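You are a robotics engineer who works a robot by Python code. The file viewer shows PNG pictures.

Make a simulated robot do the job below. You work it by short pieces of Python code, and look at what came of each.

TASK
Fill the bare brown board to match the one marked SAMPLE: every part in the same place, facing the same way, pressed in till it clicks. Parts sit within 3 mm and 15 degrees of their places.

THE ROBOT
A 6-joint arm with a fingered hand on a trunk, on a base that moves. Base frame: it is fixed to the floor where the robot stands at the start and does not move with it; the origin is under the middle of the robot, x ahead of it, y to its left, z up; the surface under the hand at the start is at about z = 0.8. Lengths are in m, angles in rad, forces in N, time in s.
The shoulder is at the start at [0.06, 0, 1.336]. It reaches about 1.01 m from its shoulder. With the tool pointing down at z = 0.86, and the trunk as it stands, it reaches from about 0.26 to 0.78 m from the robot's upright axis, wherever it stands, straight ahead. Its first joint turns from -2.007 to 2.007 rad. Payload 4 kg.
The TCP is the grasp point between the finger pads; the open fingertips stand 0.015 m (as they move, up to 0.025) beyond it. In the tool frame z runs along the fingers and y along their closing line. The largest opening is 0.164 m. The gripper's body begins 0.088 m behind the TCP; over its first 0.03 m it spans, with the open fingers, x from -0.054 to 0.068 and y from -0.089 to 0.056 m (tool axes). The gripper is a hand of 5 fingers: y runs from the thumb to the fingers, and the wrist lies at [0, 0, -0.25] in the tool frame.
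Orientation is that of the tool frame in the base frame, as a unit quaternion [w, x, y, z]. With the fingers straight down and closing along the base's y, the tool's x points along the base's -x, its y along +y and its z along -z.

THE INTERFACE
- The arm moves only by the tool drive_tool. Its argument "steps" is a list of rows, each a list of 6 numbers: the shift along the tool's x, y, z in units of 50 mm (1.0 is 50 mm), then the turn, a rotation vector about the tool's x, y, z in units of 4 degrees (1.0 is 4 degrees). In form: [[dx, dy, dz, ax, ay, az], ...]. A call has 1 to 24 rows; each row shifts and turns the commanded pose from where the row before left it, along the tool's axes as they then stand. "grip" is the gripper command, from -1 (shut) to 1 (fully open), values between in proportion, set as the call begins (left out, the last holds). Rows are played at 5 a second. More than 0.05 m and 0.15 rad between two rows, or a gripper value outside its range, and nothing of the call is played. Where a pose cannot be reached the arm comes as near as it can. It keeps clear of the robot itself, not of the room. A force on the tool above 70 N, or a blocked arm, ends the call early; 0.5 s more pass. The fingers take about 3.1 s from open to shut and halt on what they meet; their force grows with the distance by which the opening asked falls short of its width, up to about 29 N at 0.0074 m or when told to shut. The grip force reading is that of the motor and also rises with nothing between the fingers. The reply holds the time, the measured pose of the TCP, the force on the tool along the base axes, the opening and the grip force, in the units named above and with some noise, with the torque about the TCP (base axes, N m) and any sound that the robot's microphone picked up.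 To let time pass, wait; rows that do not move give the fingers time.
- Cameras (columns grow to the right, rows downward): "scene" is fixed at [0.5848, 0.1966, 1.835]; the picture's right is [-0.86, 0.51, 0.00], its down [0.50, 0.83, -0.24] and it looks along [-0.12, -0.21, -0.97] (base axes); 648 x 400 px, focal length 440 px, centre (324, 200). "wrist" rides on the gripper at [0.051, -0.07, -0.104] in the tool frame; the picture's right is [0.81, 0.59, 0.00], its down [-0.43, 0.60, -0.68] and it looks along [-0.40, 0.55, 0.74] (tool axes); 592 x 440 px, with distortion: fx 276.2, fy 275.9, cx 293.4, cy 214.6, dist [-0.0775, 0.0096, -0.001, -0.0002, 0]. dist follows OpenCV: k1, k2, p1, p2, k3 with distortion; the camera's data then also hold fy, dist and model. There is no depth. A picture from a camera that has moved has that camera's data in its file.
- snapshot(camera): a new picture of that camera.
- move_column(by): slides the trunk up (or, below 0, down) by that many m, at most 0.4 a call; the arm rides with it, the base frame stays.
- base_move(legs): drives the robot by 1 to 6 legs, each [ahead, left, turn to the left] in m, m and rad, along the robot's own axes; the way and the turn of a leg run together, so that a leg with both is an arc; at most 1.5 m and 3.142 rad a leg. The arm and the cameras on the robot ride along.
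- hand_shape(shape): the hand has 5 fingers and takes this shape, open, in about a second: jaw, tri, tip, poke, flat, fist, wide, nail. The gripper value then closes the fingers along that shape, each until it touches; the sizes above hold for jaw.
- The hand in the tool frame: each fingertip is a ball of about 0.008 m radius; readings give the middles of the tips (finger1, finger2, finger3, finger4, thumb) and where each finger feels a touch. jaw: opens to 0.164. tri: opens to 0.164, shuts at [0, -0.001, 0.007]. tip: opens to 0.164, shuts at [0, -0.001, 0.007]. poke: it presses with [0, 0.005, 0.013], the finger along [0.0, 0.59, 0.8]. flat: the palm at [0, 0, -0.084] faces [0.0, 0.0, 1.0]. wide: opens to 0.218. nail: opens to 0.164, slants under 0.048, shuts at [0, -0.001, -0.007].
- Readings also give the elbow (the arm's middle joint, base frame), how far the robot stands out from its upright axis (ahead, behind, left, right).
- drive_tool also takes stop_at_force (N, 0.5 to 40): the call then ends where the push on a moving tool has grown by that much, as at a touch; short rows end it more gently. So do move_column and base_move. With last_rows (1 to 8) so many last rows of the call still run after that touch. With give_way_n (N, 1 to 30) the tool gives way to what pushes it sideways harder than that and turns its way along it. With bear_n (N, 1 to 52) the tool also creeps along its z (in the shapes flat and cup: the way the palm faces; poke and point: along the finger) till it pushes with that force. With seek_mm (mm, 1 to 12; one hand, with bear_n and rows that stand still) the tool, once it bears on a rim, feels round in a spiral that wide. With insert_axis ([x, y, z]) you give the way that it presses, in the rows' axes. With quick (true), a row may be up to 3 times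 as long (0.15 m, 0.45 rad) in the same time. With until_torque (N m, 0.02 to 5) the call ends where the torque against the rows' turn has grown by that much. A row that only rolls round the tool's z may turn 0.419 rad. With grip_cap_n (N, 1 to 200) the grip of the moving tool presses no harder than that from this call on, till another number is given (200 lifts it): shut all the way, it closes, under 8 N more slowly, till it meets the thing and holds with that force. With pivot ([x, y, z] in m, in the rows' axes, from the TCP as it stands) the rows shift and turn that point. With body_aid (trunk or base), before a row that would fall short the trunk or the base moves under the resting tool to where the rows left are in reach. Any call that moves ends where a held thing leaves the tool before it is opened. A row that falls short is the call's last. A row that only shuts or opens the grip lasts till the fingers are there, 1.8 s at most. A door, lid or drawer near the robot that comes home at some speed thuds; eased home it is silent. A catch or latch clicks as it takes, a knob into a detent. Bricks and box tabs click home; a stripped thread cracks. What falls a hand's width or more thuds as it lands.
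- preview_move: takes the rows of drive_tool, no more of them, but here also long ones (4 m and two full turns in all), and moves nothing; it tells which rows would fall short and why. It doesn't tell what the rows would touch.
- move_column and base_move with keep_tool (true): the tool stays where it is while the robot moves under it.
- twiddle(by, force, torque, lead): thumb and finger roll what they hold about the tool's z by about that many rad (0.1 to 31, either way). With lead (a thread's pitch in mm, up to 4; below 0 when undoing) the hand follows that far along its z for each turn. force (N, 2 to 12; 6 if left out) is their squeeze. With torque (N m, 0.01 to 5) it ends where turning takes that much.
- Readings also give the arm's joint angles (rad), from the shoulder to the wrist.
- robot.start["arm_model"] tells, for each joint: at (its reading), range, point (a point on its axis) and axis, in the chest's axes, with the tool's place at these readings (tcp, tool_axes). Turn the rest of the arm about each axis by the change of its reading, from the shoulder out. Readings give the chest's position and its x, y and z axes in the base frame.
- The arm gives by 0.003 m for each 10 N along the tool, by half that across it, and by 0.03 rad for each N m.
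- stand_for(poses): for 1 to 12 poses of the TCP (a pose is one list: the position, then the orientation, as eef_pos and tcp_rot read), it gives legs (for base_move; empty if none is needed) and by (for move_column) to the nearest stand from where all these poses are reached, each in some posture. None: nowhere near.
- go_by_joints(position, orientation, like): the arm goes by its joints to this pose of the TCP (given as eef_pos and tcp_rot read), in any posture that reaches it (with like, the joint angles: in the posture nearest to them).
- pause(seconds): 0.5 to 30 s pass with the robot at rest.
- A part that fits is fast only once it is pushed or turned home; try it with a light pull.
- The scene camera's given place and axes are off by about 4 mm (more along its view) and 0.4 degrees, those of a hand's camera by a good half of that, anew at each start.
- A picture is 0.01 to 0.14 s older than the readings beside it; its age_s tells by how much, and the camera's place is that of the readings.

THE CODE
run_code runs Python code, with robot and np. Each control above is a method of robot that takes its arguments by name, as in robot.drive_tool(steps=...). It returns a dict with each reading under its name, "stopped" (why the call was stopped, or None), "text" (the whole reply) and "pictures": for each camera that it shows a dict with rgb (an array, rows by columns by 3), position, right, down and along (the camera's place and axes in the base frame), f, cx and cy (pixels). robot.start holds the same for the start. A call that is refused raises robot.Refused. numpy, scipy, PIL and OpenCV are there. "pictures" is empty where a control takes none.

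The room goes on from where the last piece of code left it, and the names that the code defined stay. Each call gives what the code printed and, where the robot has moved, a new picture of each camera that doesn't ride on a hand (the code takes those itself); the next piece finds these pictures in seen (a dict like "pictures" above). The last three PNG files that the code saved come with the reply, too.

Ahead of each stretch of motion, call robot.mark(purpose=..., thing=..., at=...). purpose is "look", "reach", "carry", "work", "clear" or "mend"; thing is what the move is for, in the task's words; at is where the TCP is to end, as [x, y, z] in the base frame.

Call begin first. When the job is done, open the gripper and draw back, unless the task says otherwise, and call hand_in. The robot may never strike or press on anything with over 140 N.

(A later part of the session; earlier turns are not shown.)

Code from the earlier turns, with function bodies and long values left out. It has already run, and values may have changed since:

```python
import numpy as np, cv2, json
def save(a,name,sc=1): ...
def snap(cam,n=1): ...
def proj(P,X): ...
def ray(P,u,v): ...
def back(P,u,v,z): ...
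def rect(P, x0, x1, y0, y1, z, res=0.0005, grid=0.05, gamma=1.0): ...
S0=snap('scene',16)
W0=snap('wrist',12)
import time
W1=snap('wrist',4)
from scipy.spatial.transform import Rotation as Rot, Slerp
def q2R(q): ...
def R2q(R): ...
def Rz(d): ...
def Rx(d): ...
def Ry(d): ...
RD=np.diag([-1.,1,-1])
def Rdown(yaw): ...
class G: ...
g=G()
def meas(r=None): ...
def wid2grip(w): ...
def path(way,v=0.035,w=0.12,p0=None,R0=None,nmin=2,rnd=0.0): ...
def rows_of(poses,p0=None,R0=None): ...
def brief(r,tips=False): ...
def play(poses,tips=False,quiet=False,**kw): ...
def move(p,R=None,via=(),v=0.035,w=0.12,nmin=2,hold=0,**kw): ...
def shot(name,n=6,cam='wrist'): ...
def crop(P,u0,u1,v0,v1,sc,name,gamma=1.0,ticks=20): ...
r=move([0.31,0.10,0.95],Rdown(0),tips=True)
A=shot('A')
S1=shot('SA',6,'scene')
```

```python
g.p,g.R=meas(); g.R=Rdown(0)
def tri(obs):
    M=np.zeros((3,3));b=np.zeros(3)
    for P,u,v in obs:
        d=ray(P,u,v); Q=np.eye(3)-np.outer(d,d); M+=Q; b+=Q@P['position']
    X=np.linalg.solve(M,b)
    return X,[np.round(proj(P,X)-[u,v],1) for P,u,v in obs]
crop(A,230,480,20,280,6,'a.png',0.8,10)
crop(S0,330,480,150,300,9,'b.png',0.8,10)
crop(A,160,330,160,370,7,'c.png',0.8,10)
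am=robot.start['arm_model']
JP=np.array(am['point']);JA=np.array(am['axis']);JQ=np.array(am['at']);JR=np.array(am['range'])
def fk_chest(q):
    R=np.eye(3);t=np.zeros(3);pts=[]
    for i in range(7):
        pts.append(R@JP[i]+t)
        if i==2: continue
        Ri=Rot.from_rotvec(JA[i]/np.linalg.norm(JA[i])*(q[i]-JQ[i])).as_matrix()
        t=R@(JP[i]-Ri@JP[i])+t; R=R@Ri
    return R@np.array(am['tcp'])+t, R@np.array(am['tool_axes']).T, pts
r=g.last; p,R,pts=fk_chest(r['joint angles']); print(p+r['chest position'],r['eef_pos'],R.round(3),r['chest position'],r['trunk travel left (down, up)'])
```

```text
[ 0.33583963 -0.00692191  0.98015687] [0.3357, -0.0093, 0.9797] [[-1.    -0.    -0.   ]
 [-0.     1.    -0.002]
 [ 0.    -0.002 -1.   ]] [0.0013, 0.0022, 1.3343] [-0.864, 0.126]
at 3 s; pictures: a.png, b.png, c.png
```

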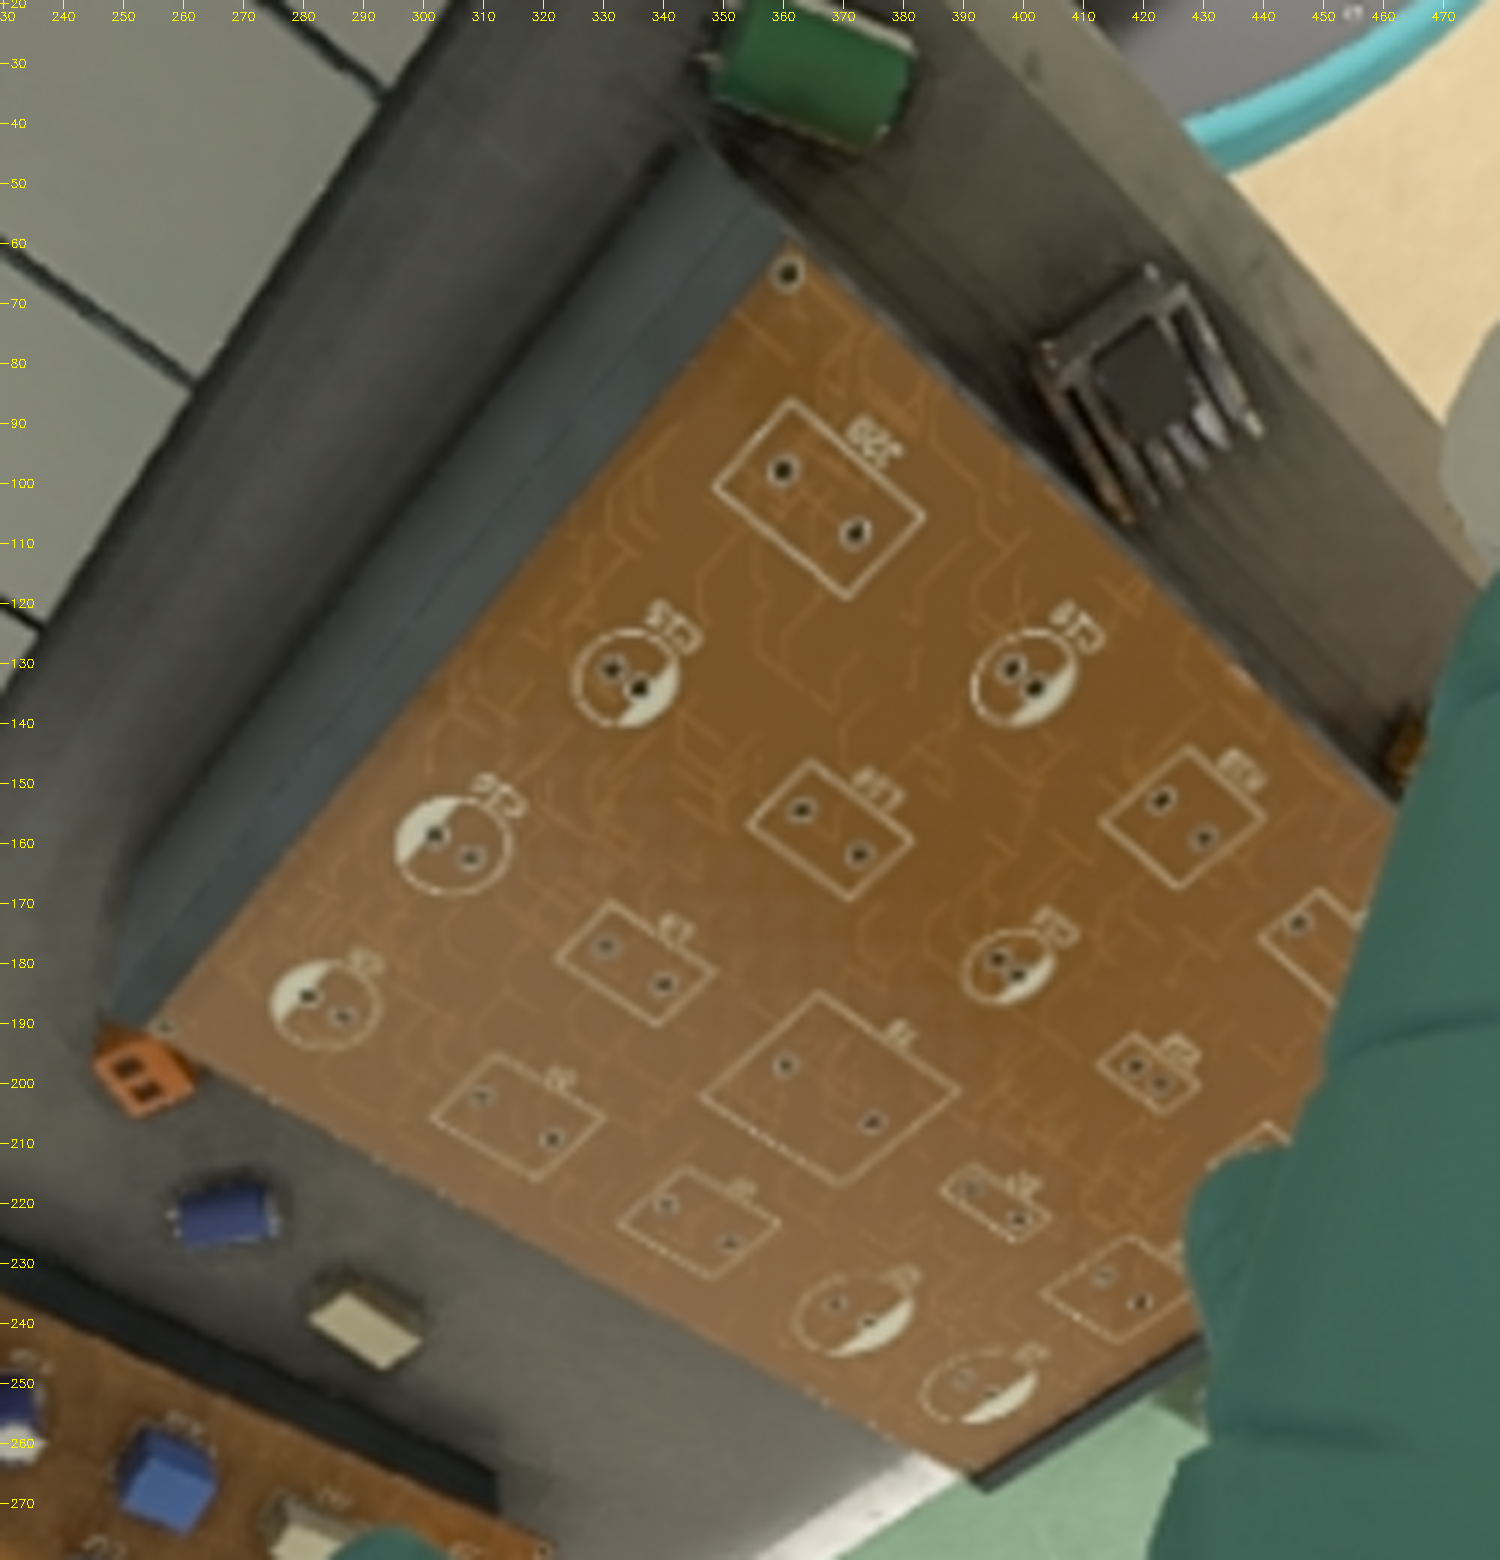

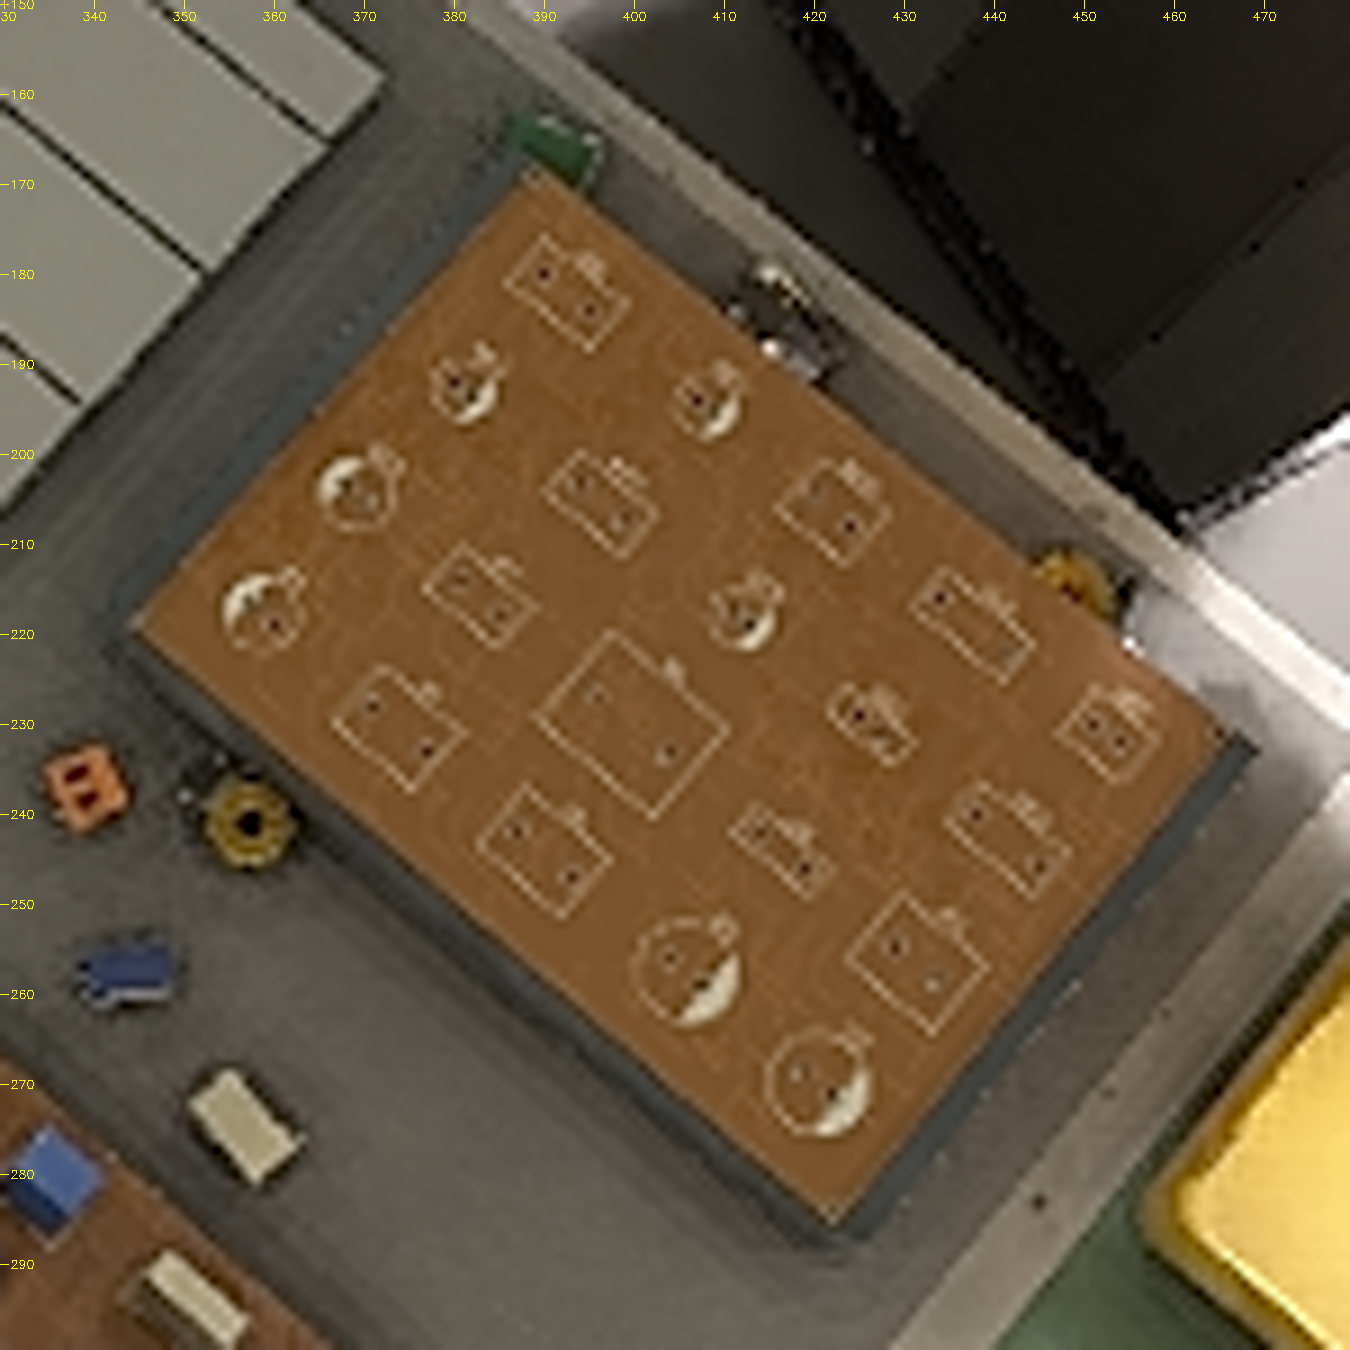

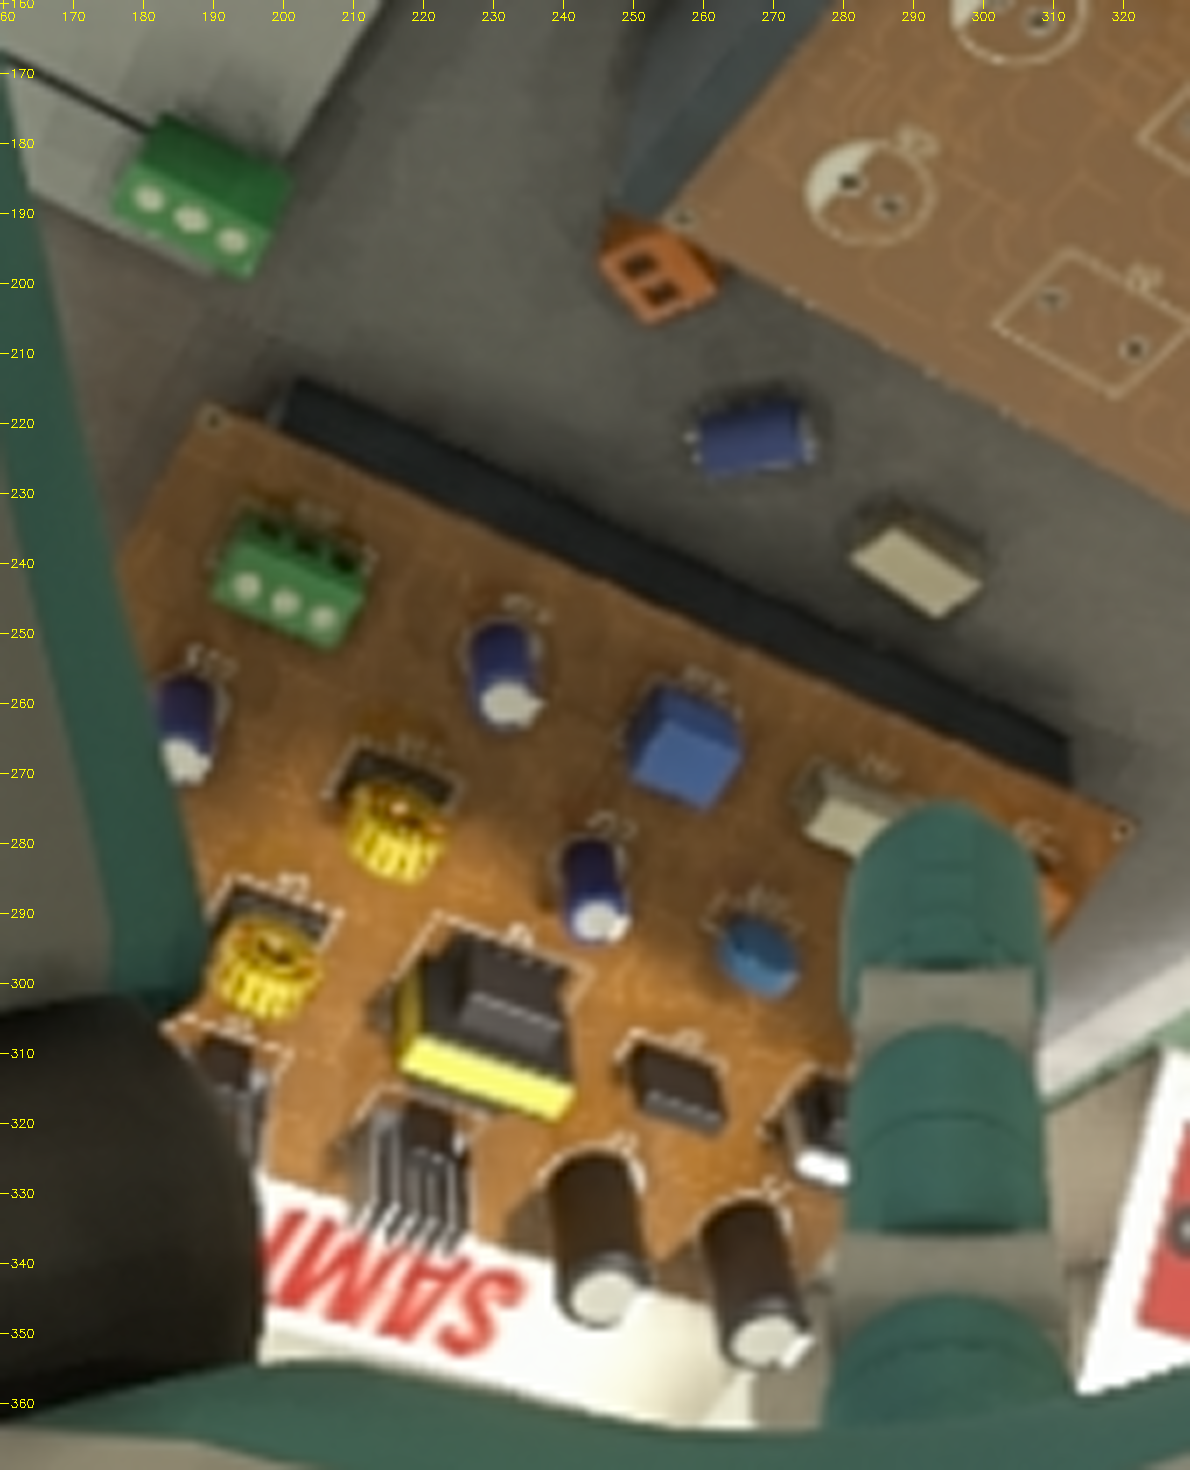

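```python
np.set_printoptions(precision=4,suppress=True,linewidth=160)
for n,o in dict(h1=[(A,360,98),(S0,390,180)],h2=[(A,372,108.3),(S0,395,184)],c1=[(A,361,60),(S0,389,168)],c2=[(A,253.5,191.5),(S0,344,219)],c3=[(A,391,265.5),(S0,422,285.5)],
  t1=[(A,366,184.5),(S0,397.5,219.5)],t2=[(A,389.3,201.3),(S0,410.5,230.5)],t3=[(A,369.5,217),(S0,402,240.5)],t4=[(A,346.3,202),(S0,389,229)],
  s1=[(A,293.5,36),(S0,366.3,165.5)],s2=[(A,262,84),(S0,352.5,180),(W0,410.4,193.6)],s3=[(A,237,124),(S0,338.5,194.5),(W0,386,212.3)],s2b=[(A,262,84),(W0,410.4,193.6)],s3b=[(A,237,124),(W0,386,212.3)],
  spot=[(W0,223.6,220.4),(S0,220.4,200)],smp=[(A,189,217),(S0,302,243),(W0,335,260)],smp2=[(A,322,278),(S0,377.5,309.5),(W0,404,295)],
  pc=[(W0,335.5,59),(S0,302,104)],pc2=[(W0,232.5,195),(S0,234.5,173)]).items(): print(n,*tri(o))
SA=g.pics['SA']
crop(SA,290,440,60,220,8,'a.png',0.8,10)
crop(S0,230,390,230,390,9,'b.png',1.0,10)
```

```text
h1 [0.2933 0.0243 0.8354] [array([-6.2,  0.5]), array([ 2.3, -0.3])]
h2 [0.2887 0.0385 0.8366] [array([-6.1,  0.7]), array([ 2.3, -0.4])]
c1 [ 0.2781 -0.0025  0.833 ] [array([-6.9,  0.8]), array([ 2.4, -0.3])]
c2 [0.4382 0.049  0.8335] [array([-3.3, -0.5]), array([1.6, 0.5])]
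c3 [0.3657 0.2669 0.838 ] [array([-4.1, -0.1]), array([ 2.6, -0.5])]
t1 [0.3309 0.1131 0.8363] [array([-4.6,  0.1]), array([ 2.1, -0.3])]
t2 [0.3194 0.1499 0.8379] [array([-4.6,  0.2]), array([ 2.2, -0.5])]
t3 [0.349  0.1595 0.8373] [array([-4.2,  0. ]), array([ 2.2, -0.3])]
t4 [0.3604 0.122  0.8369] [array([-4.1, -0.1]), array([ 2.1, -0.1])]
s1 [ 0.3142 -0.0442  0.7951] [array([-4. , -0.6]), array([1.4, 0.3])]
s2 [ 0.3616 -0.0278  0.8086] [array([-2.3,  2.3]), array([ 2.9, -0.9]), array([-3.2, -0.4])]
s3 [ 0.4102 -0.0129  0.8082] [array([-3.3,  2.2]), array([ 3.1, -0.4]), array([-2.4, -0.9])]
s2b [ 0.3573 -0.0291  0.8138] [array([-0.1,  0.2]), array([ 0.1, -0.1])]
s3b [ 0.4058 -0.0128  0.8115] [array([-0.7,  1.2]), array([ 0.5, -0.7])]
spot [ 0.667  -0.1532  0.7923] [array([-1.6,  0.2]), array([1.2, 0.3])]
smp [0.5472 0.0436 0.8147] [array([-0.1,  0.9]), array([ 2.2, -0.4]), array([-2.5, -0.2])]
smp2 [0.4776 0.2615 0.8166] [array([-2.4, -0. ]), array([ 2.3, -0.1]), array([-0.5, -0.1])]
pc [ 0.3638 -0.2696  0.7974] [array([-5.8,  1.9]), array([ 2.7, -0.7])]
pc2 [ 0.6041 -0.1923  0.8024] [array([-2.2,  0.3]), array([1.5, 0.3])]
at 3 s; pictures: a.png, b.png
```

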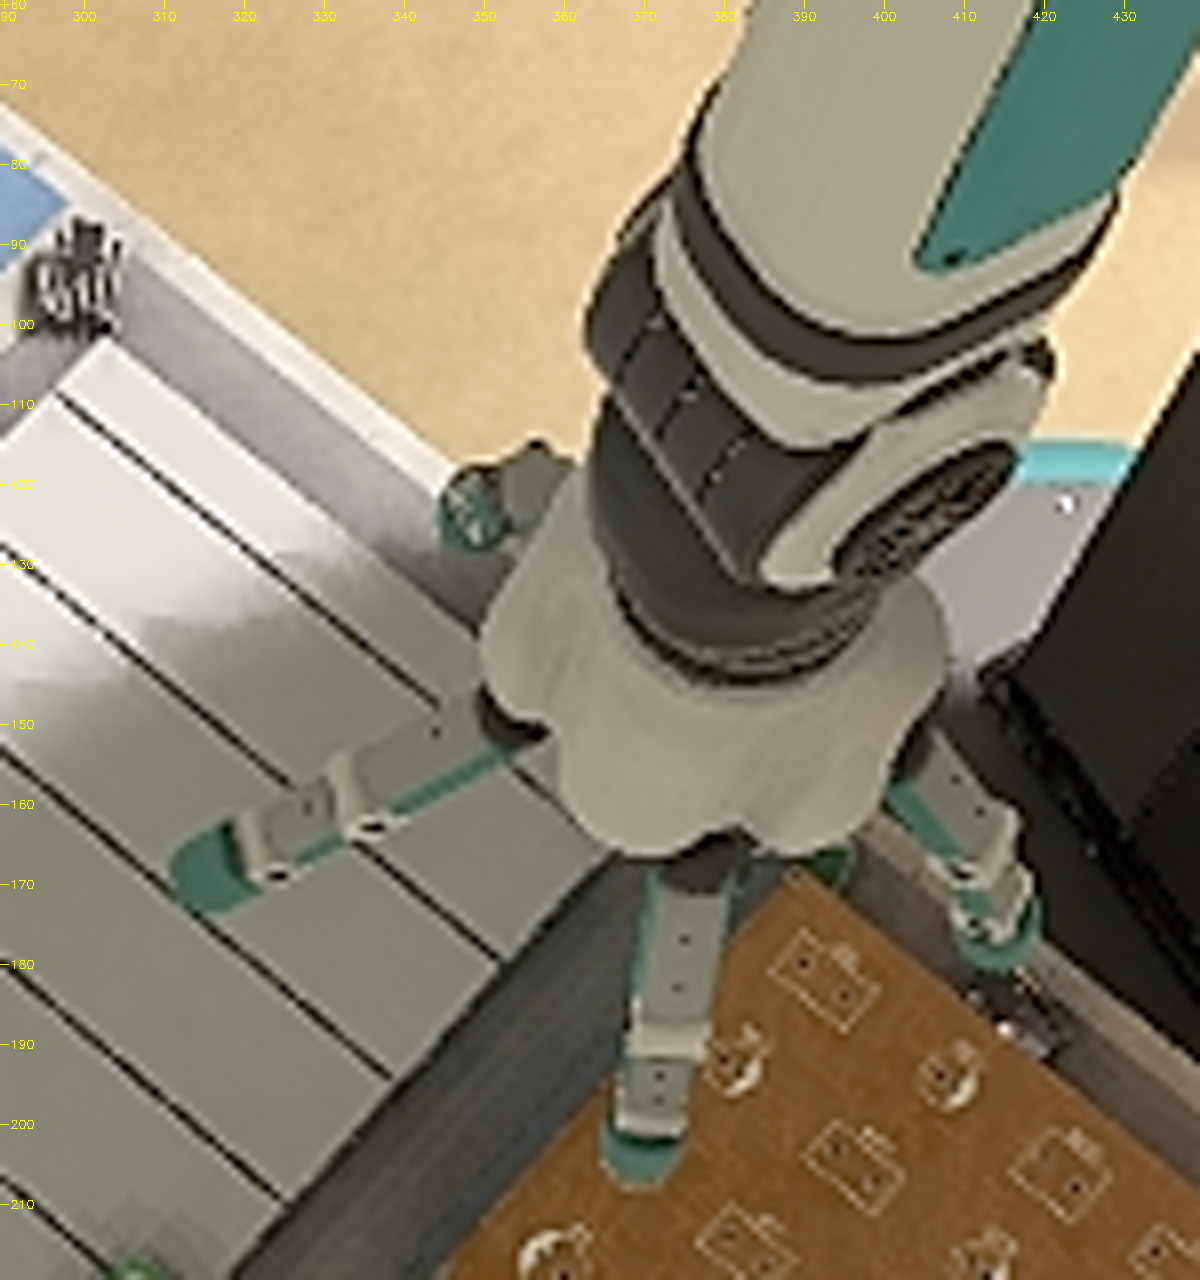

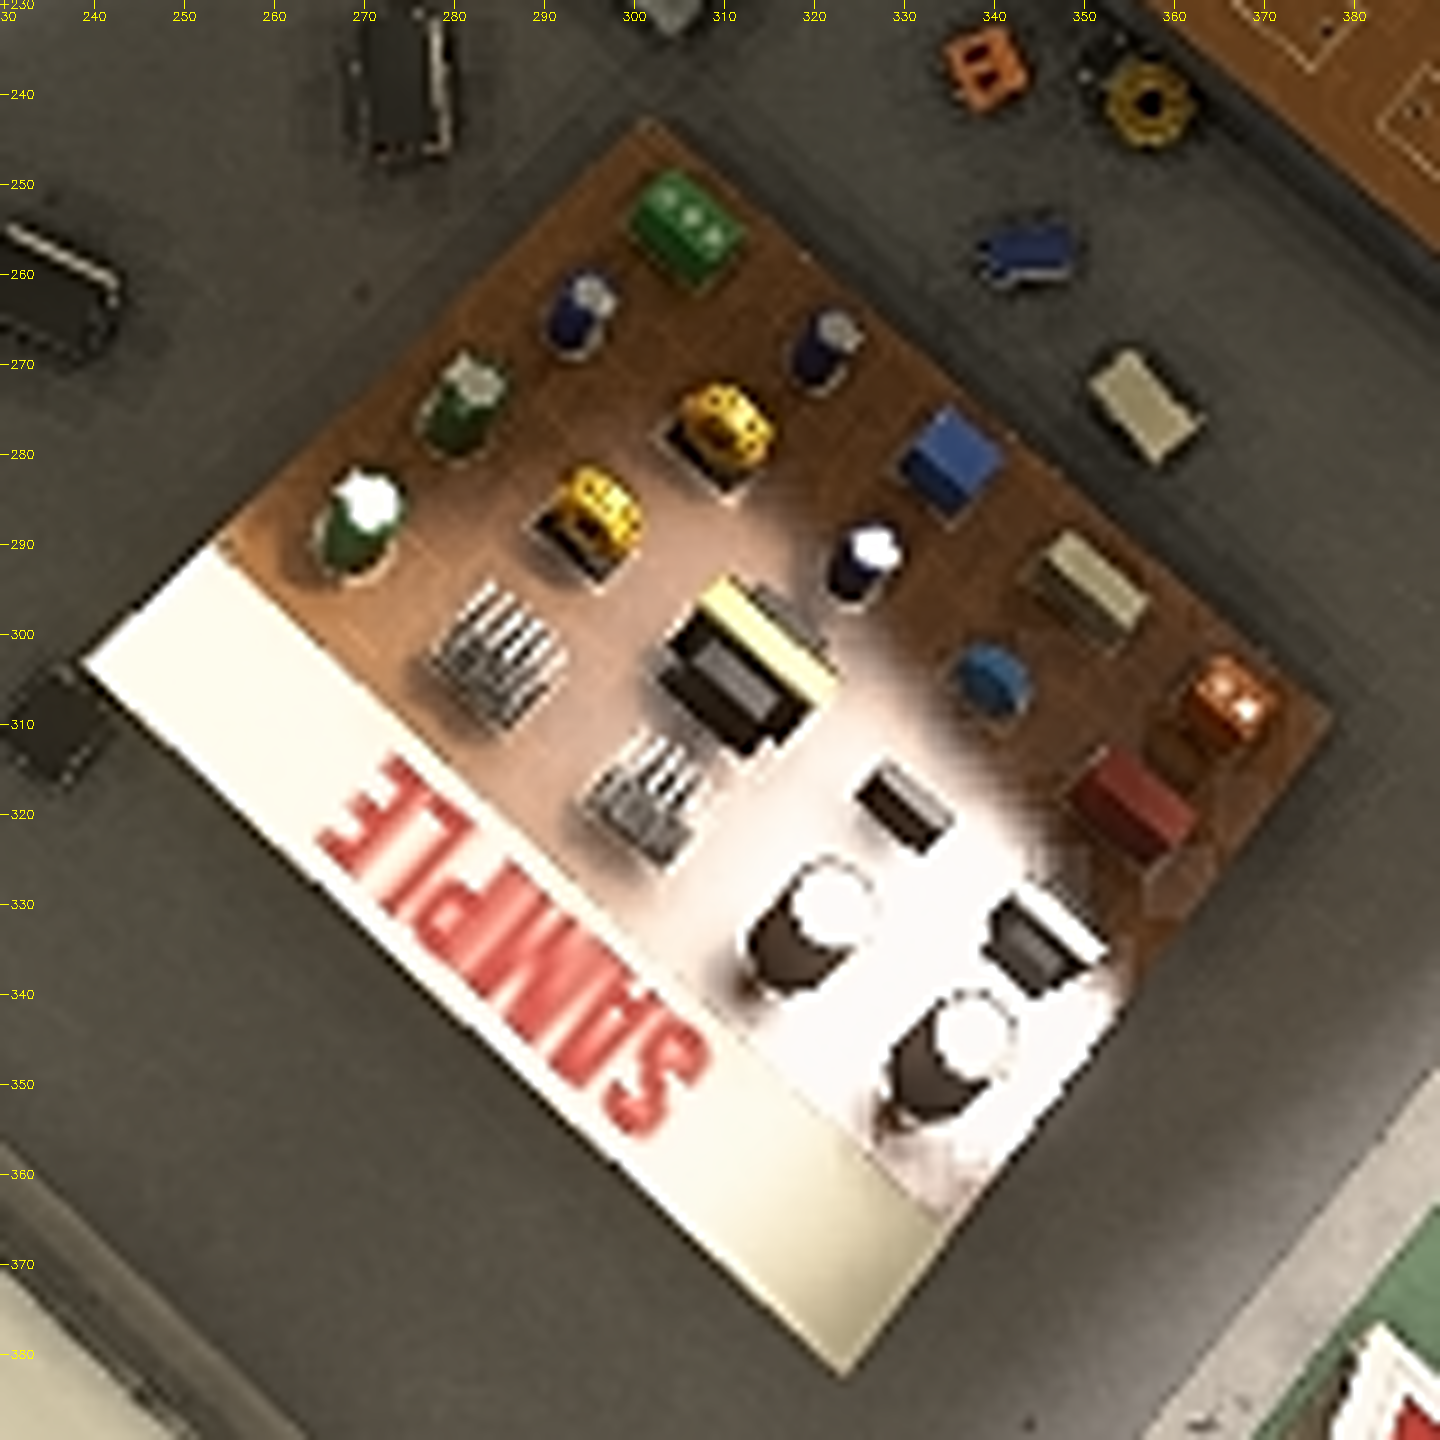

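```python
def play(poses,tips=False,quiet=False,check=True,**kw):
    for i in range(0,len(poses),24):
        ch=poses[i:i+24]; rows=rows_of(ch)
        if check:
            pv=robot.preview_move(steps=rows); g.pv=pv
            if 'short' in pv['text'] and 'no row' not in pv['text'].lower() and 'none' not in pv['text'].lower():
                raise RuntimeError('preview: '+pv['text'])
        r=robot.drive_tool(steps=rows,**kw); g.last=r
        if r['stopped'] or 'out of reach' in r['text']:
            brief(r,tips); g.p,g.R=meas(r); return r
        g.p,g.R=np.array(ch[-1][0]),ch[-1][1]
    if not quiet: brief(r,tips)
    return r
pv=robot.preview_move(steps=rows_of(path([([0.52,0.15,0.925],Rdown(-36))])))
print(pv)
```

```text
{'stopped': None, 'text': 'every row is in reach\nfingertips at the last pose, as now bent (base frame): [[0.407, 0.187, 0.937], [0.52, 0.24, 0.918], [0.606, 0.178, 0.918], [0.59, 0.054, 0.936], [0.467, 0.077, 0.919]]', 'every row is in reach': '', 'fingertips at the last pose, as now bent (base frame)': [[0.407, 0.187, 0.937], [0.52, 0.24, 0.918], [0.606, 0.178, 0.918], [0.59, 0.054, 0.936], [0.467, 0.077, 0.919]], 'pictures': {}}
at 3 s; pictures: scene
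```

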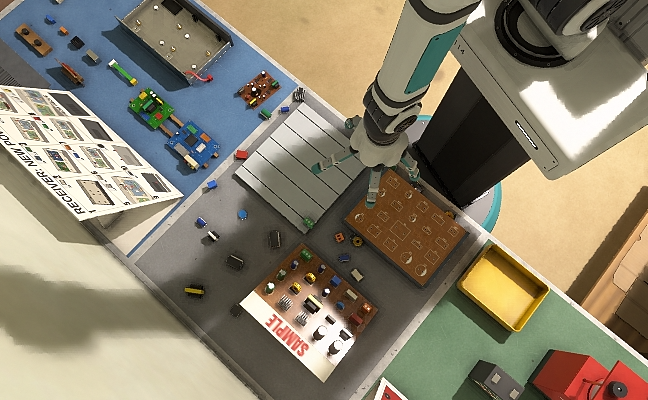

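```python
def play(poses,tips=False,quiet=False,check=True,**kw):
    for i in range(0,len(poses),24):
        ch=poses[i:i+24]; rows=rows_of(ch)
        if check:
            pv=robot.preview_move(steps=rows); g.pv=pv
            if 'every row is in reach' not in pv['text']: raise RuntimeError('preview: '+pv['text'])
        r=robot.drive_tool(steps=rows,**kw); g.last=r
        if r['stopped'] or 'out of reach' in r['text']:
            brief(r,tips); g.p,g.R=meas(r); return r
        g.p,g.R=np.array(ch[-1][0]),ch[-1][1]
    if not quiet: brief(r,tips)
    return r
robot.mark(purpose='look',thing='SAMPLE board',at=[0.53,0.15,0.91])
r=move([0.53,0.15,0.91],Rdown(-36),tips=True)
B=shot('B',8); crop(B,130,470,0,370,4.4,'w0.png',0.8)
SB=shot('SB',6,'scene')
```

```text
t 5.8 p [0.5281 0.1499 0.9098] err mm [-1.9 -0.1 -0.2] deg [-0.08  0.51 -0.11] F [-3.9, -1.3, 1.1] w 0.1631 gf 0.1 stop None
    touch: [-, -, [-0.0541, 0.0743, 0.0008], -, -]
    joints allow a turn about the tool's z of: [3.665, -2.269]
    tips [[0.1128, -0.0372, -0.0108], [0.0533, 0.073, 0.0073], [-0.0501, 0.0693, 0.0078], [-0.1127, -0.0374, -0.0108], [-0.0004, -0.09, 0.0071]] q [-0.309, 0.915, 0.0, 1.838, 0.007, 0.398, -0.639]
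at 6 s; pictures: scene, w0.png
```

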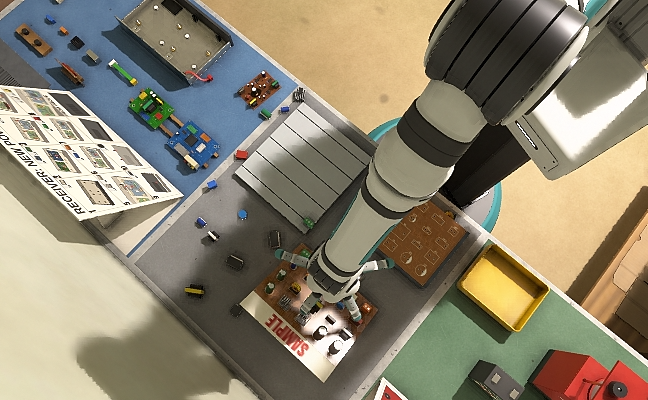

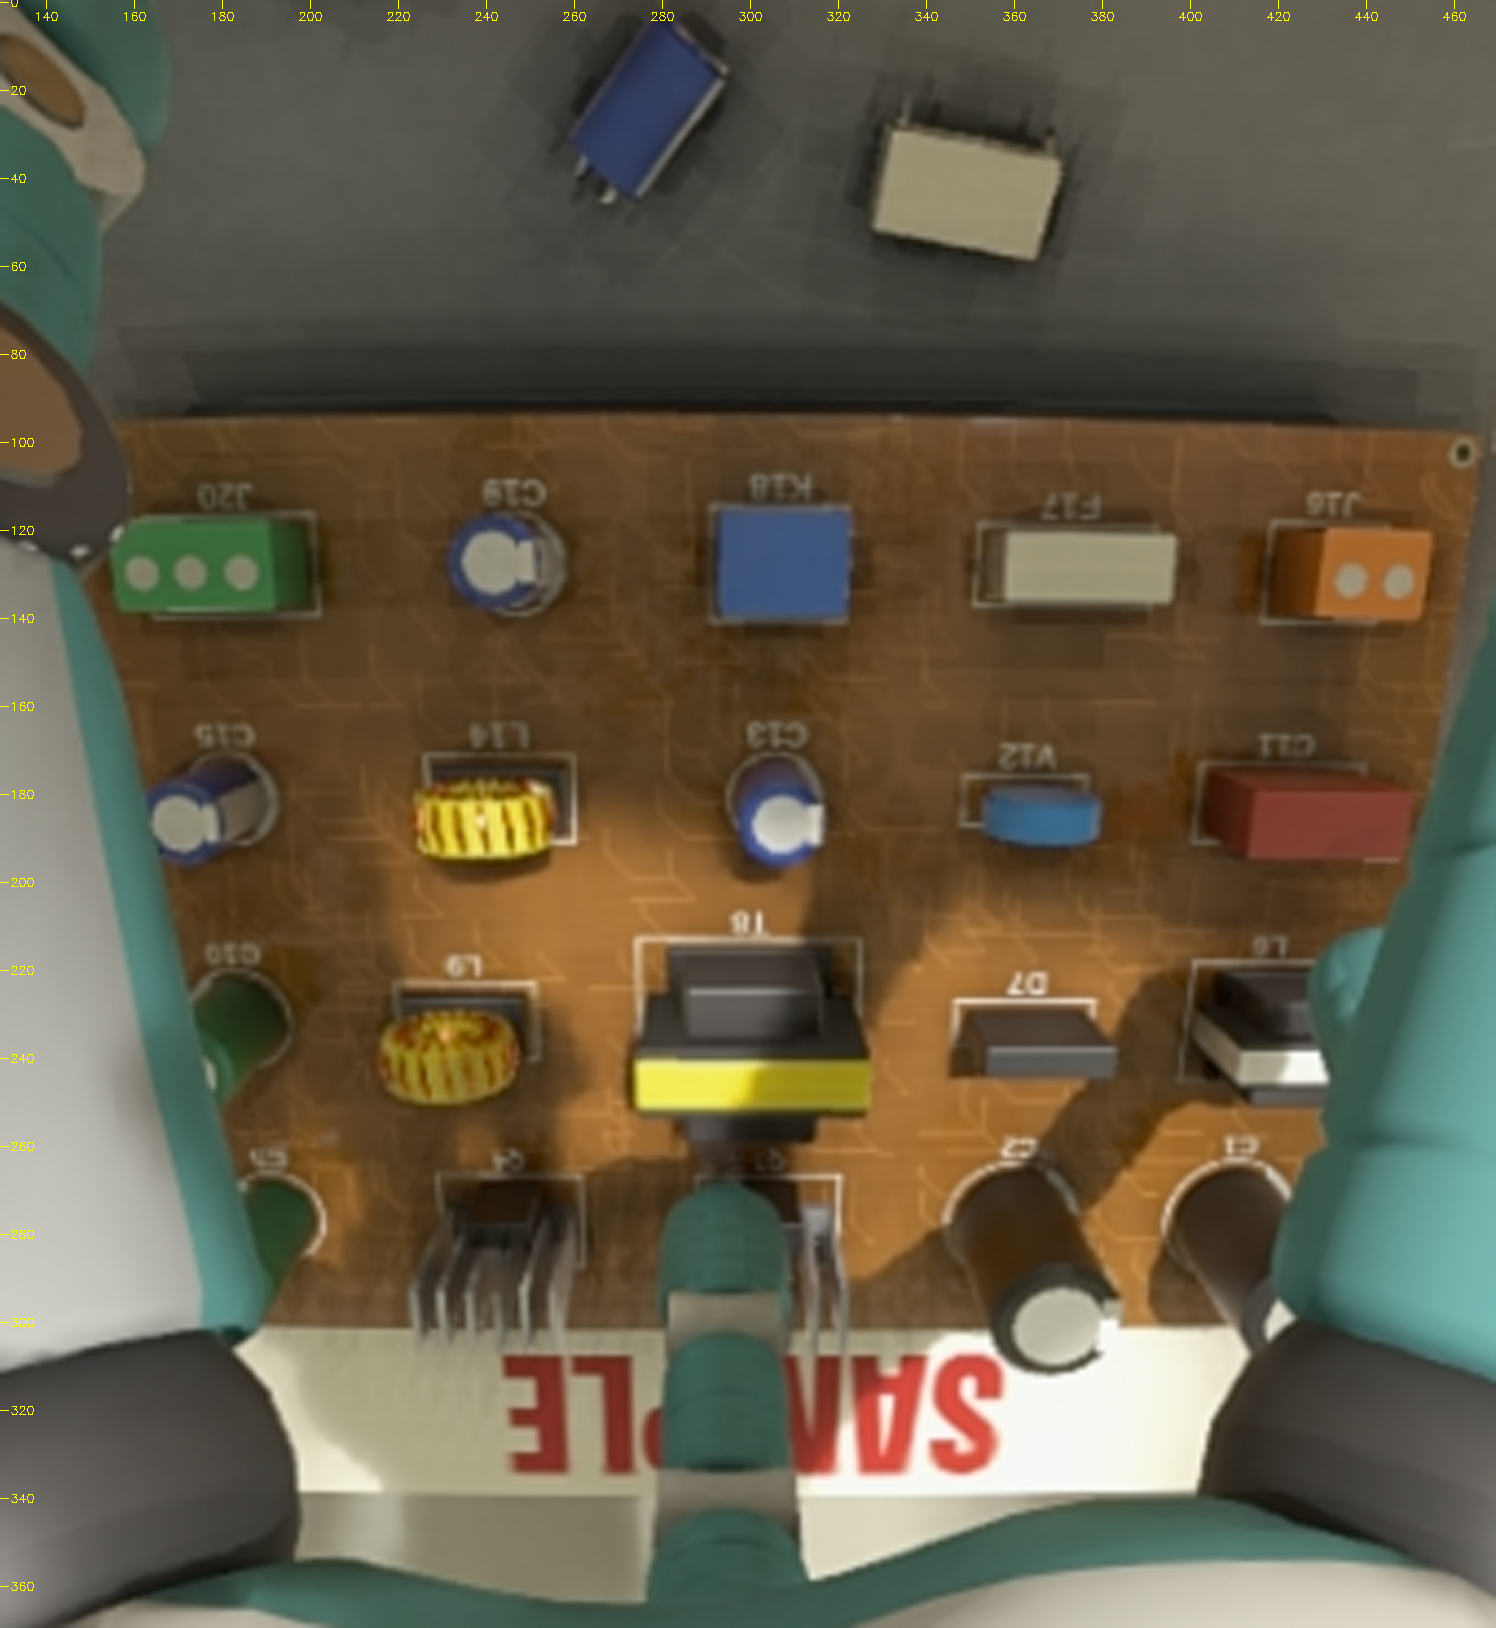

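```python
for n,o in dict(hole=[(A,320,278.3),(B,461.5,102.3)],j20s=[(A,200,245.5),(B,172.5,129.3)],c2=[(A,246,344.5),(B,369,301)],c19=[(A,232,260),(B,241,127)],t8a=[(A,216.5,312),(B,273.5,251.5)],t8b=[(A,239.5,319.3),(B,327,251.5)],
   t8o=[(A,222,290.3),(B,274,213)],t8p=[(A,244.3,298),(B,324.7,213)],cream=[(A,293.5,247.5),(B,364.5,58.3)],cream2=[(A,281,239.5),(B,327.8,51.5)]).items(): print(n,*tri(o))
```

```text
hole [0.4765 0.262  0.8177] [array([0.3, 0.1]), array([-0.9,  0.2])]
j20s [0.5476 0.0725 0.8432] [array([-0.1,  0. ]), array([ 0.1, -0.2])]
c2 [0.6077 0.2368 0.9057] [array([-0.5,  0.4]), array([ 0.7, -1.3])]
c19 [0.5308 0.1164 0.8468] [array([-0.1,  0. ]), array([ 0.2, -0.2])]
t8a [0.5954 0.1578 0.8872] [array([-0.4,  0.3]), array([ 0.5, -0.9])]
t8b [0.5848 0.1946 0.8863] [array([-0.5,  0.3]), array([ 0.7, -0.9])]
t8o [0.589  0.1547 0.8543] [array([-0.3,  0.2]), array([ 0.4, -0.6])]
t8p [0.5791 0.1935 0.8519] [array([-0.2,  0.1]), array([ 0.4, -0.4])]
cream [0.4757 0.1856 0.8035] [array([0.3, 0. ]), array([-0.6,  0.3])]
cream2 [0.4799 0.1597 0.8037] [array([ 0.3, -0. ]), array([-0.6,  0.4])]
at 6 s; pictures: none, as the robot has not moved
```

```python
TH=np.radians(17.8); nv=np.array([np.cos(TH),np.sin(TH),0]); tv=np.array([-np.sin(TH),np.cos(TH),0]); zv=np.array([0,0,1.])
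def NT(p): return np.array([p@nv,p@tv,p[2]])
def XY(n,t,z): return n*nv+t*tv+z*zv
X,e=tri([(A,186.7,190.3),(W0,344,247.5)]); print(X,e,NT(X))
robot.mark(purpose='mend',thing='lift off the SAMPLE board',at=[0.51,0.14,0.94])
r=move([0.512,0.142,0.94],Rdown(-36),tips=True)
robot.mark(purpose='reach',thing='green terminal',at=[0.505,0.0,0.88])
r=move([0.505,0.0,0.88],Rdown(-72.2),via=[([0.495,0.03,0.935],Rdown(-62))],grip=wid2grip(0.035),tips=True)
r=move(g.p,hold=4,tips=True)
C=shot('C',8); crop(C,0,592,0,440,2.5,'w0.png',0.8)
SC=shot('SC',6,'scene')
```

```text
[0.5026 0.0074 0.8281] [array([-0.3,  0.9]), array([ 0.2, -0.6])] [ 0.4808 -0.1465  0.8281]
t 7.5 p [0.5124 0.143  0.9409] err mm [0.4 1.  0.9] deg [-0.11  0.4  -0.11] F [-0.1, 0.3, -0.8] w 0.163 gf 0.0 stop None
    joints allow a turn about the tool's z of: [3.665, -2.269]
    tips [[0.1128, -0.0372, -0.0108], [0.0533, 0.073, 0.0073], [-0.0531, 0.0728, 0.006], [-0.1127, -0.0374, -0.0108], [-0.0004, -0.09, 0.0071]] q [-0.302, 0.81, 0.0, 1.939, 0.009, 0.398, -0.649]
t 9.6 p [ 0.5051 -0.0007  0.8812] err mm [ 0.1 -0.7  1.2] deg [0.14 0.19 0.02] F [0.7, 0.5, 0.1] w 0.0554 gf 0.0 stop None
    joints allow a turn about the tool's z of: [3.316, -2.618]
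    tips [[0.1128, -0.0372, -0.0108], [0.0175, 0.0258, 0.0068], [-0.018, 0.0247, 0.0069], [-0.1127, -0.0374, -0.0108], [0.0005, -0.0427, 0.0072]] q [0.005, 0.934, 0.0, 1.958, 0.014, 0.253, -0.33]
t 11.2 p [ 0.505  -0.0004  0.8815] err mm [ 0.  -0.4  1.5] deg [0.14 0.19 0.02] F [0.0, -0.1, -0.3] w 0.0345 gf 0.0 stop None
    mean force: [0.18, -0.03, -0.03]
    joints allow a turn about the tool's z of: [3.316, -2.618]
    tips [[0.1128, -0.0372, -0.0108], [0.015, 0.0206, 0.0072], [-0.0149, 0.0218, 0.0074], [-0.1127, -0.0374, -0.0108], [-0.0006, -0.0244, 0.007]] q [0.005, 0.932, 0.0, 1.958, 0.012, 0.253, -0.328]
at 11 s; pictures: scene, w0.png
```

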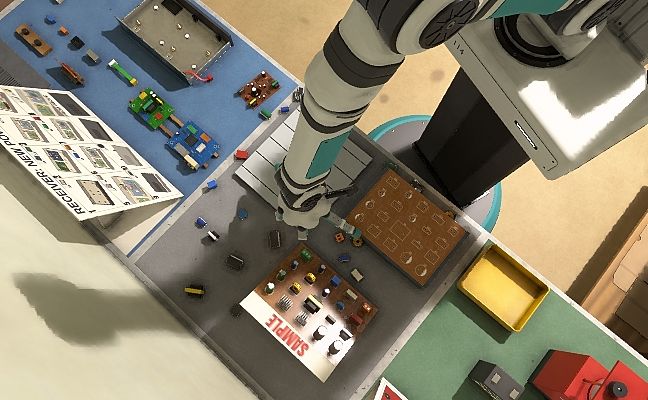

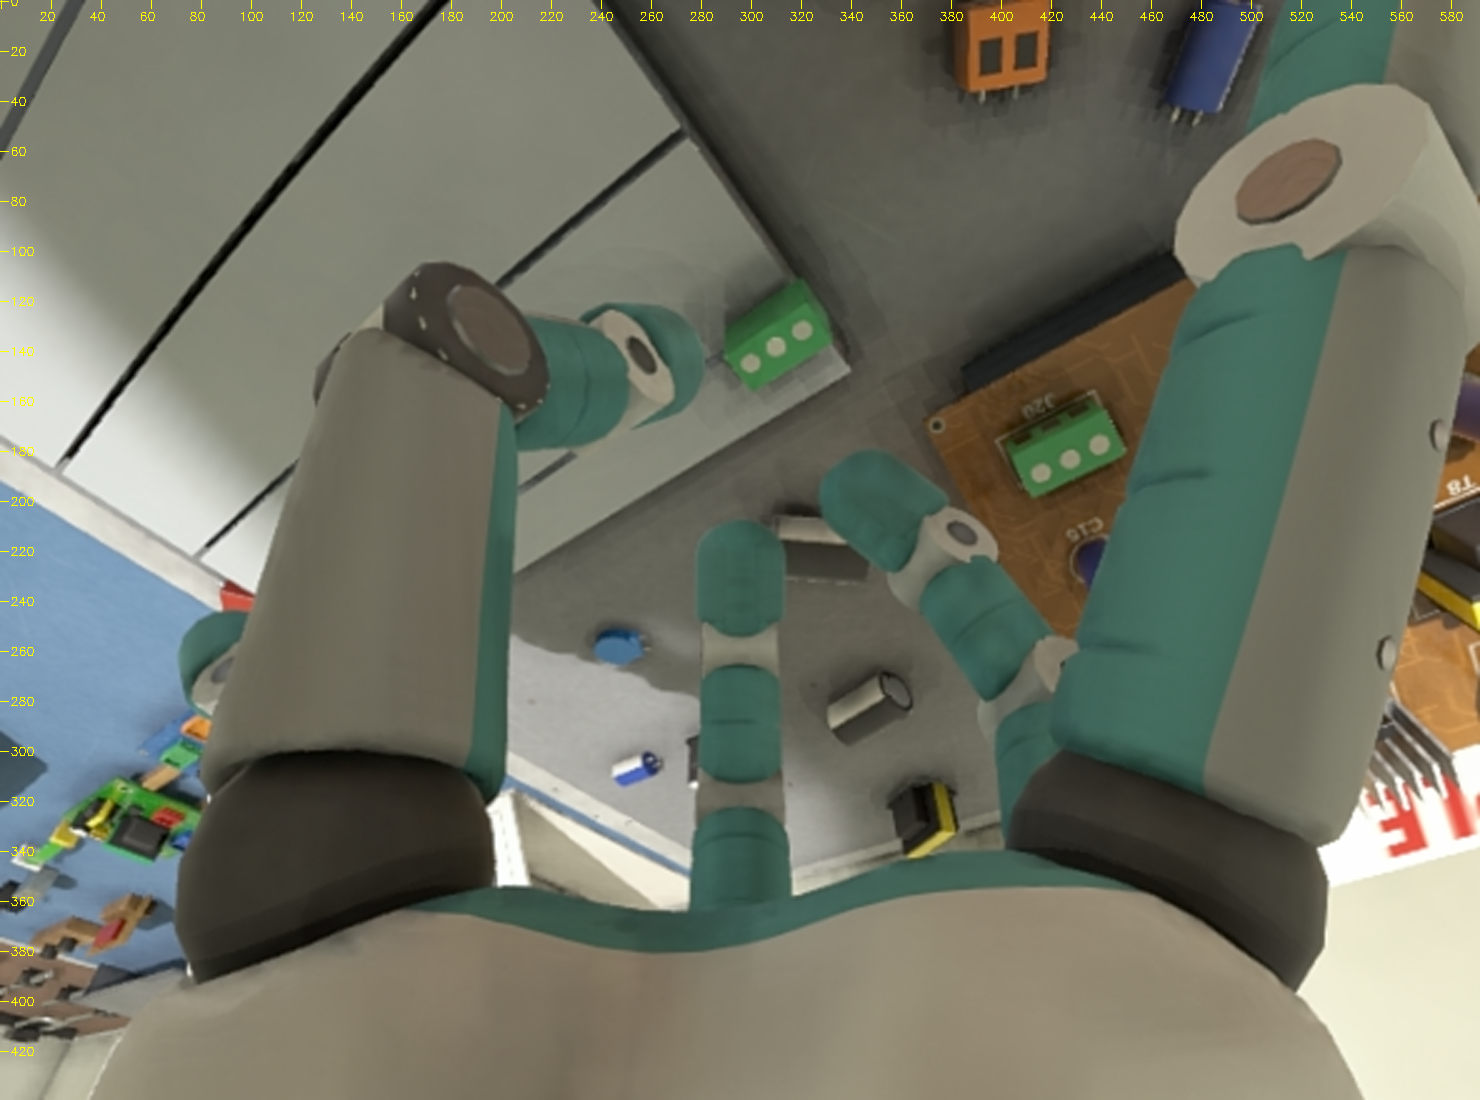

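```python
def tool_cam(P):
    p,R=np.array(P['r']['eef_pos']),q2R(P['r']['tcp_rot'])
    return R.T@(P['position']-p), R.T@np.array([P['right'],P['down'],P['along']]).T
for k in 'ABC':
    c,M=tool_cam(g.pics[k]); print(k,c,M.T.ravel())
c,M=tool_cam(C)
TC=dict(C); TC.update(position=c,right=M[:,0],down=M[:,1],along=M[:,2])
print(proj(TC,np.array(g.last['fingertips'])))
for nm,uv in dict(mid=(196,136),dist=(256,141)).items():
    d=ray(TC,*uv)
    for x in (0.008,0.010): print(nm,x,c+d*(x-c[0])/d[0])
crop(C,220,460,90,280,6,'a.png',0.8,10)
crop(C,220,400,190,360,8,'b.png',0.8,10)
crop(C,360,520,0,60,8,'c.png',0.8,10)
```

```text
A [ 0.0498 -0.0682 -0.1034] [ 0.8086  0.5883  0.0003 -0.4336  0.5964 -0.6754 -0.3976  0.546   0.7375]
B [ 0.0504 -0.068  -0.1046] [ 0.8081  0.5891 -0.0002 -0.4333  0.5943 -0.6775 -0.399   0.5476  0.7356]
C [ 0.0521 -0.0692 -0.1044] [ 0.8096  0.587   0.001  -0.4319  0.5968 -0.6763 -0.3975  0.5471  0.7367]
[[555.1875 -56.8794]
 [336.3754 203.613 ]
 [292.1368 227.9249]
 [ 93.8054 261.1872]
 [258.2987 158.9717]]
mid 0.008 [ 0.008  -0.0563 -0.0313]
mid 0.01 [ 0.01   -0.0569 -0.0346]
dist 0.008 [ 0.008  -0.0346 -0.001 ]
dist 0.01 [ 0.01   -0.0362 -0.0057]
at 11 s; pictures: a.png, b.png, c.png
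```

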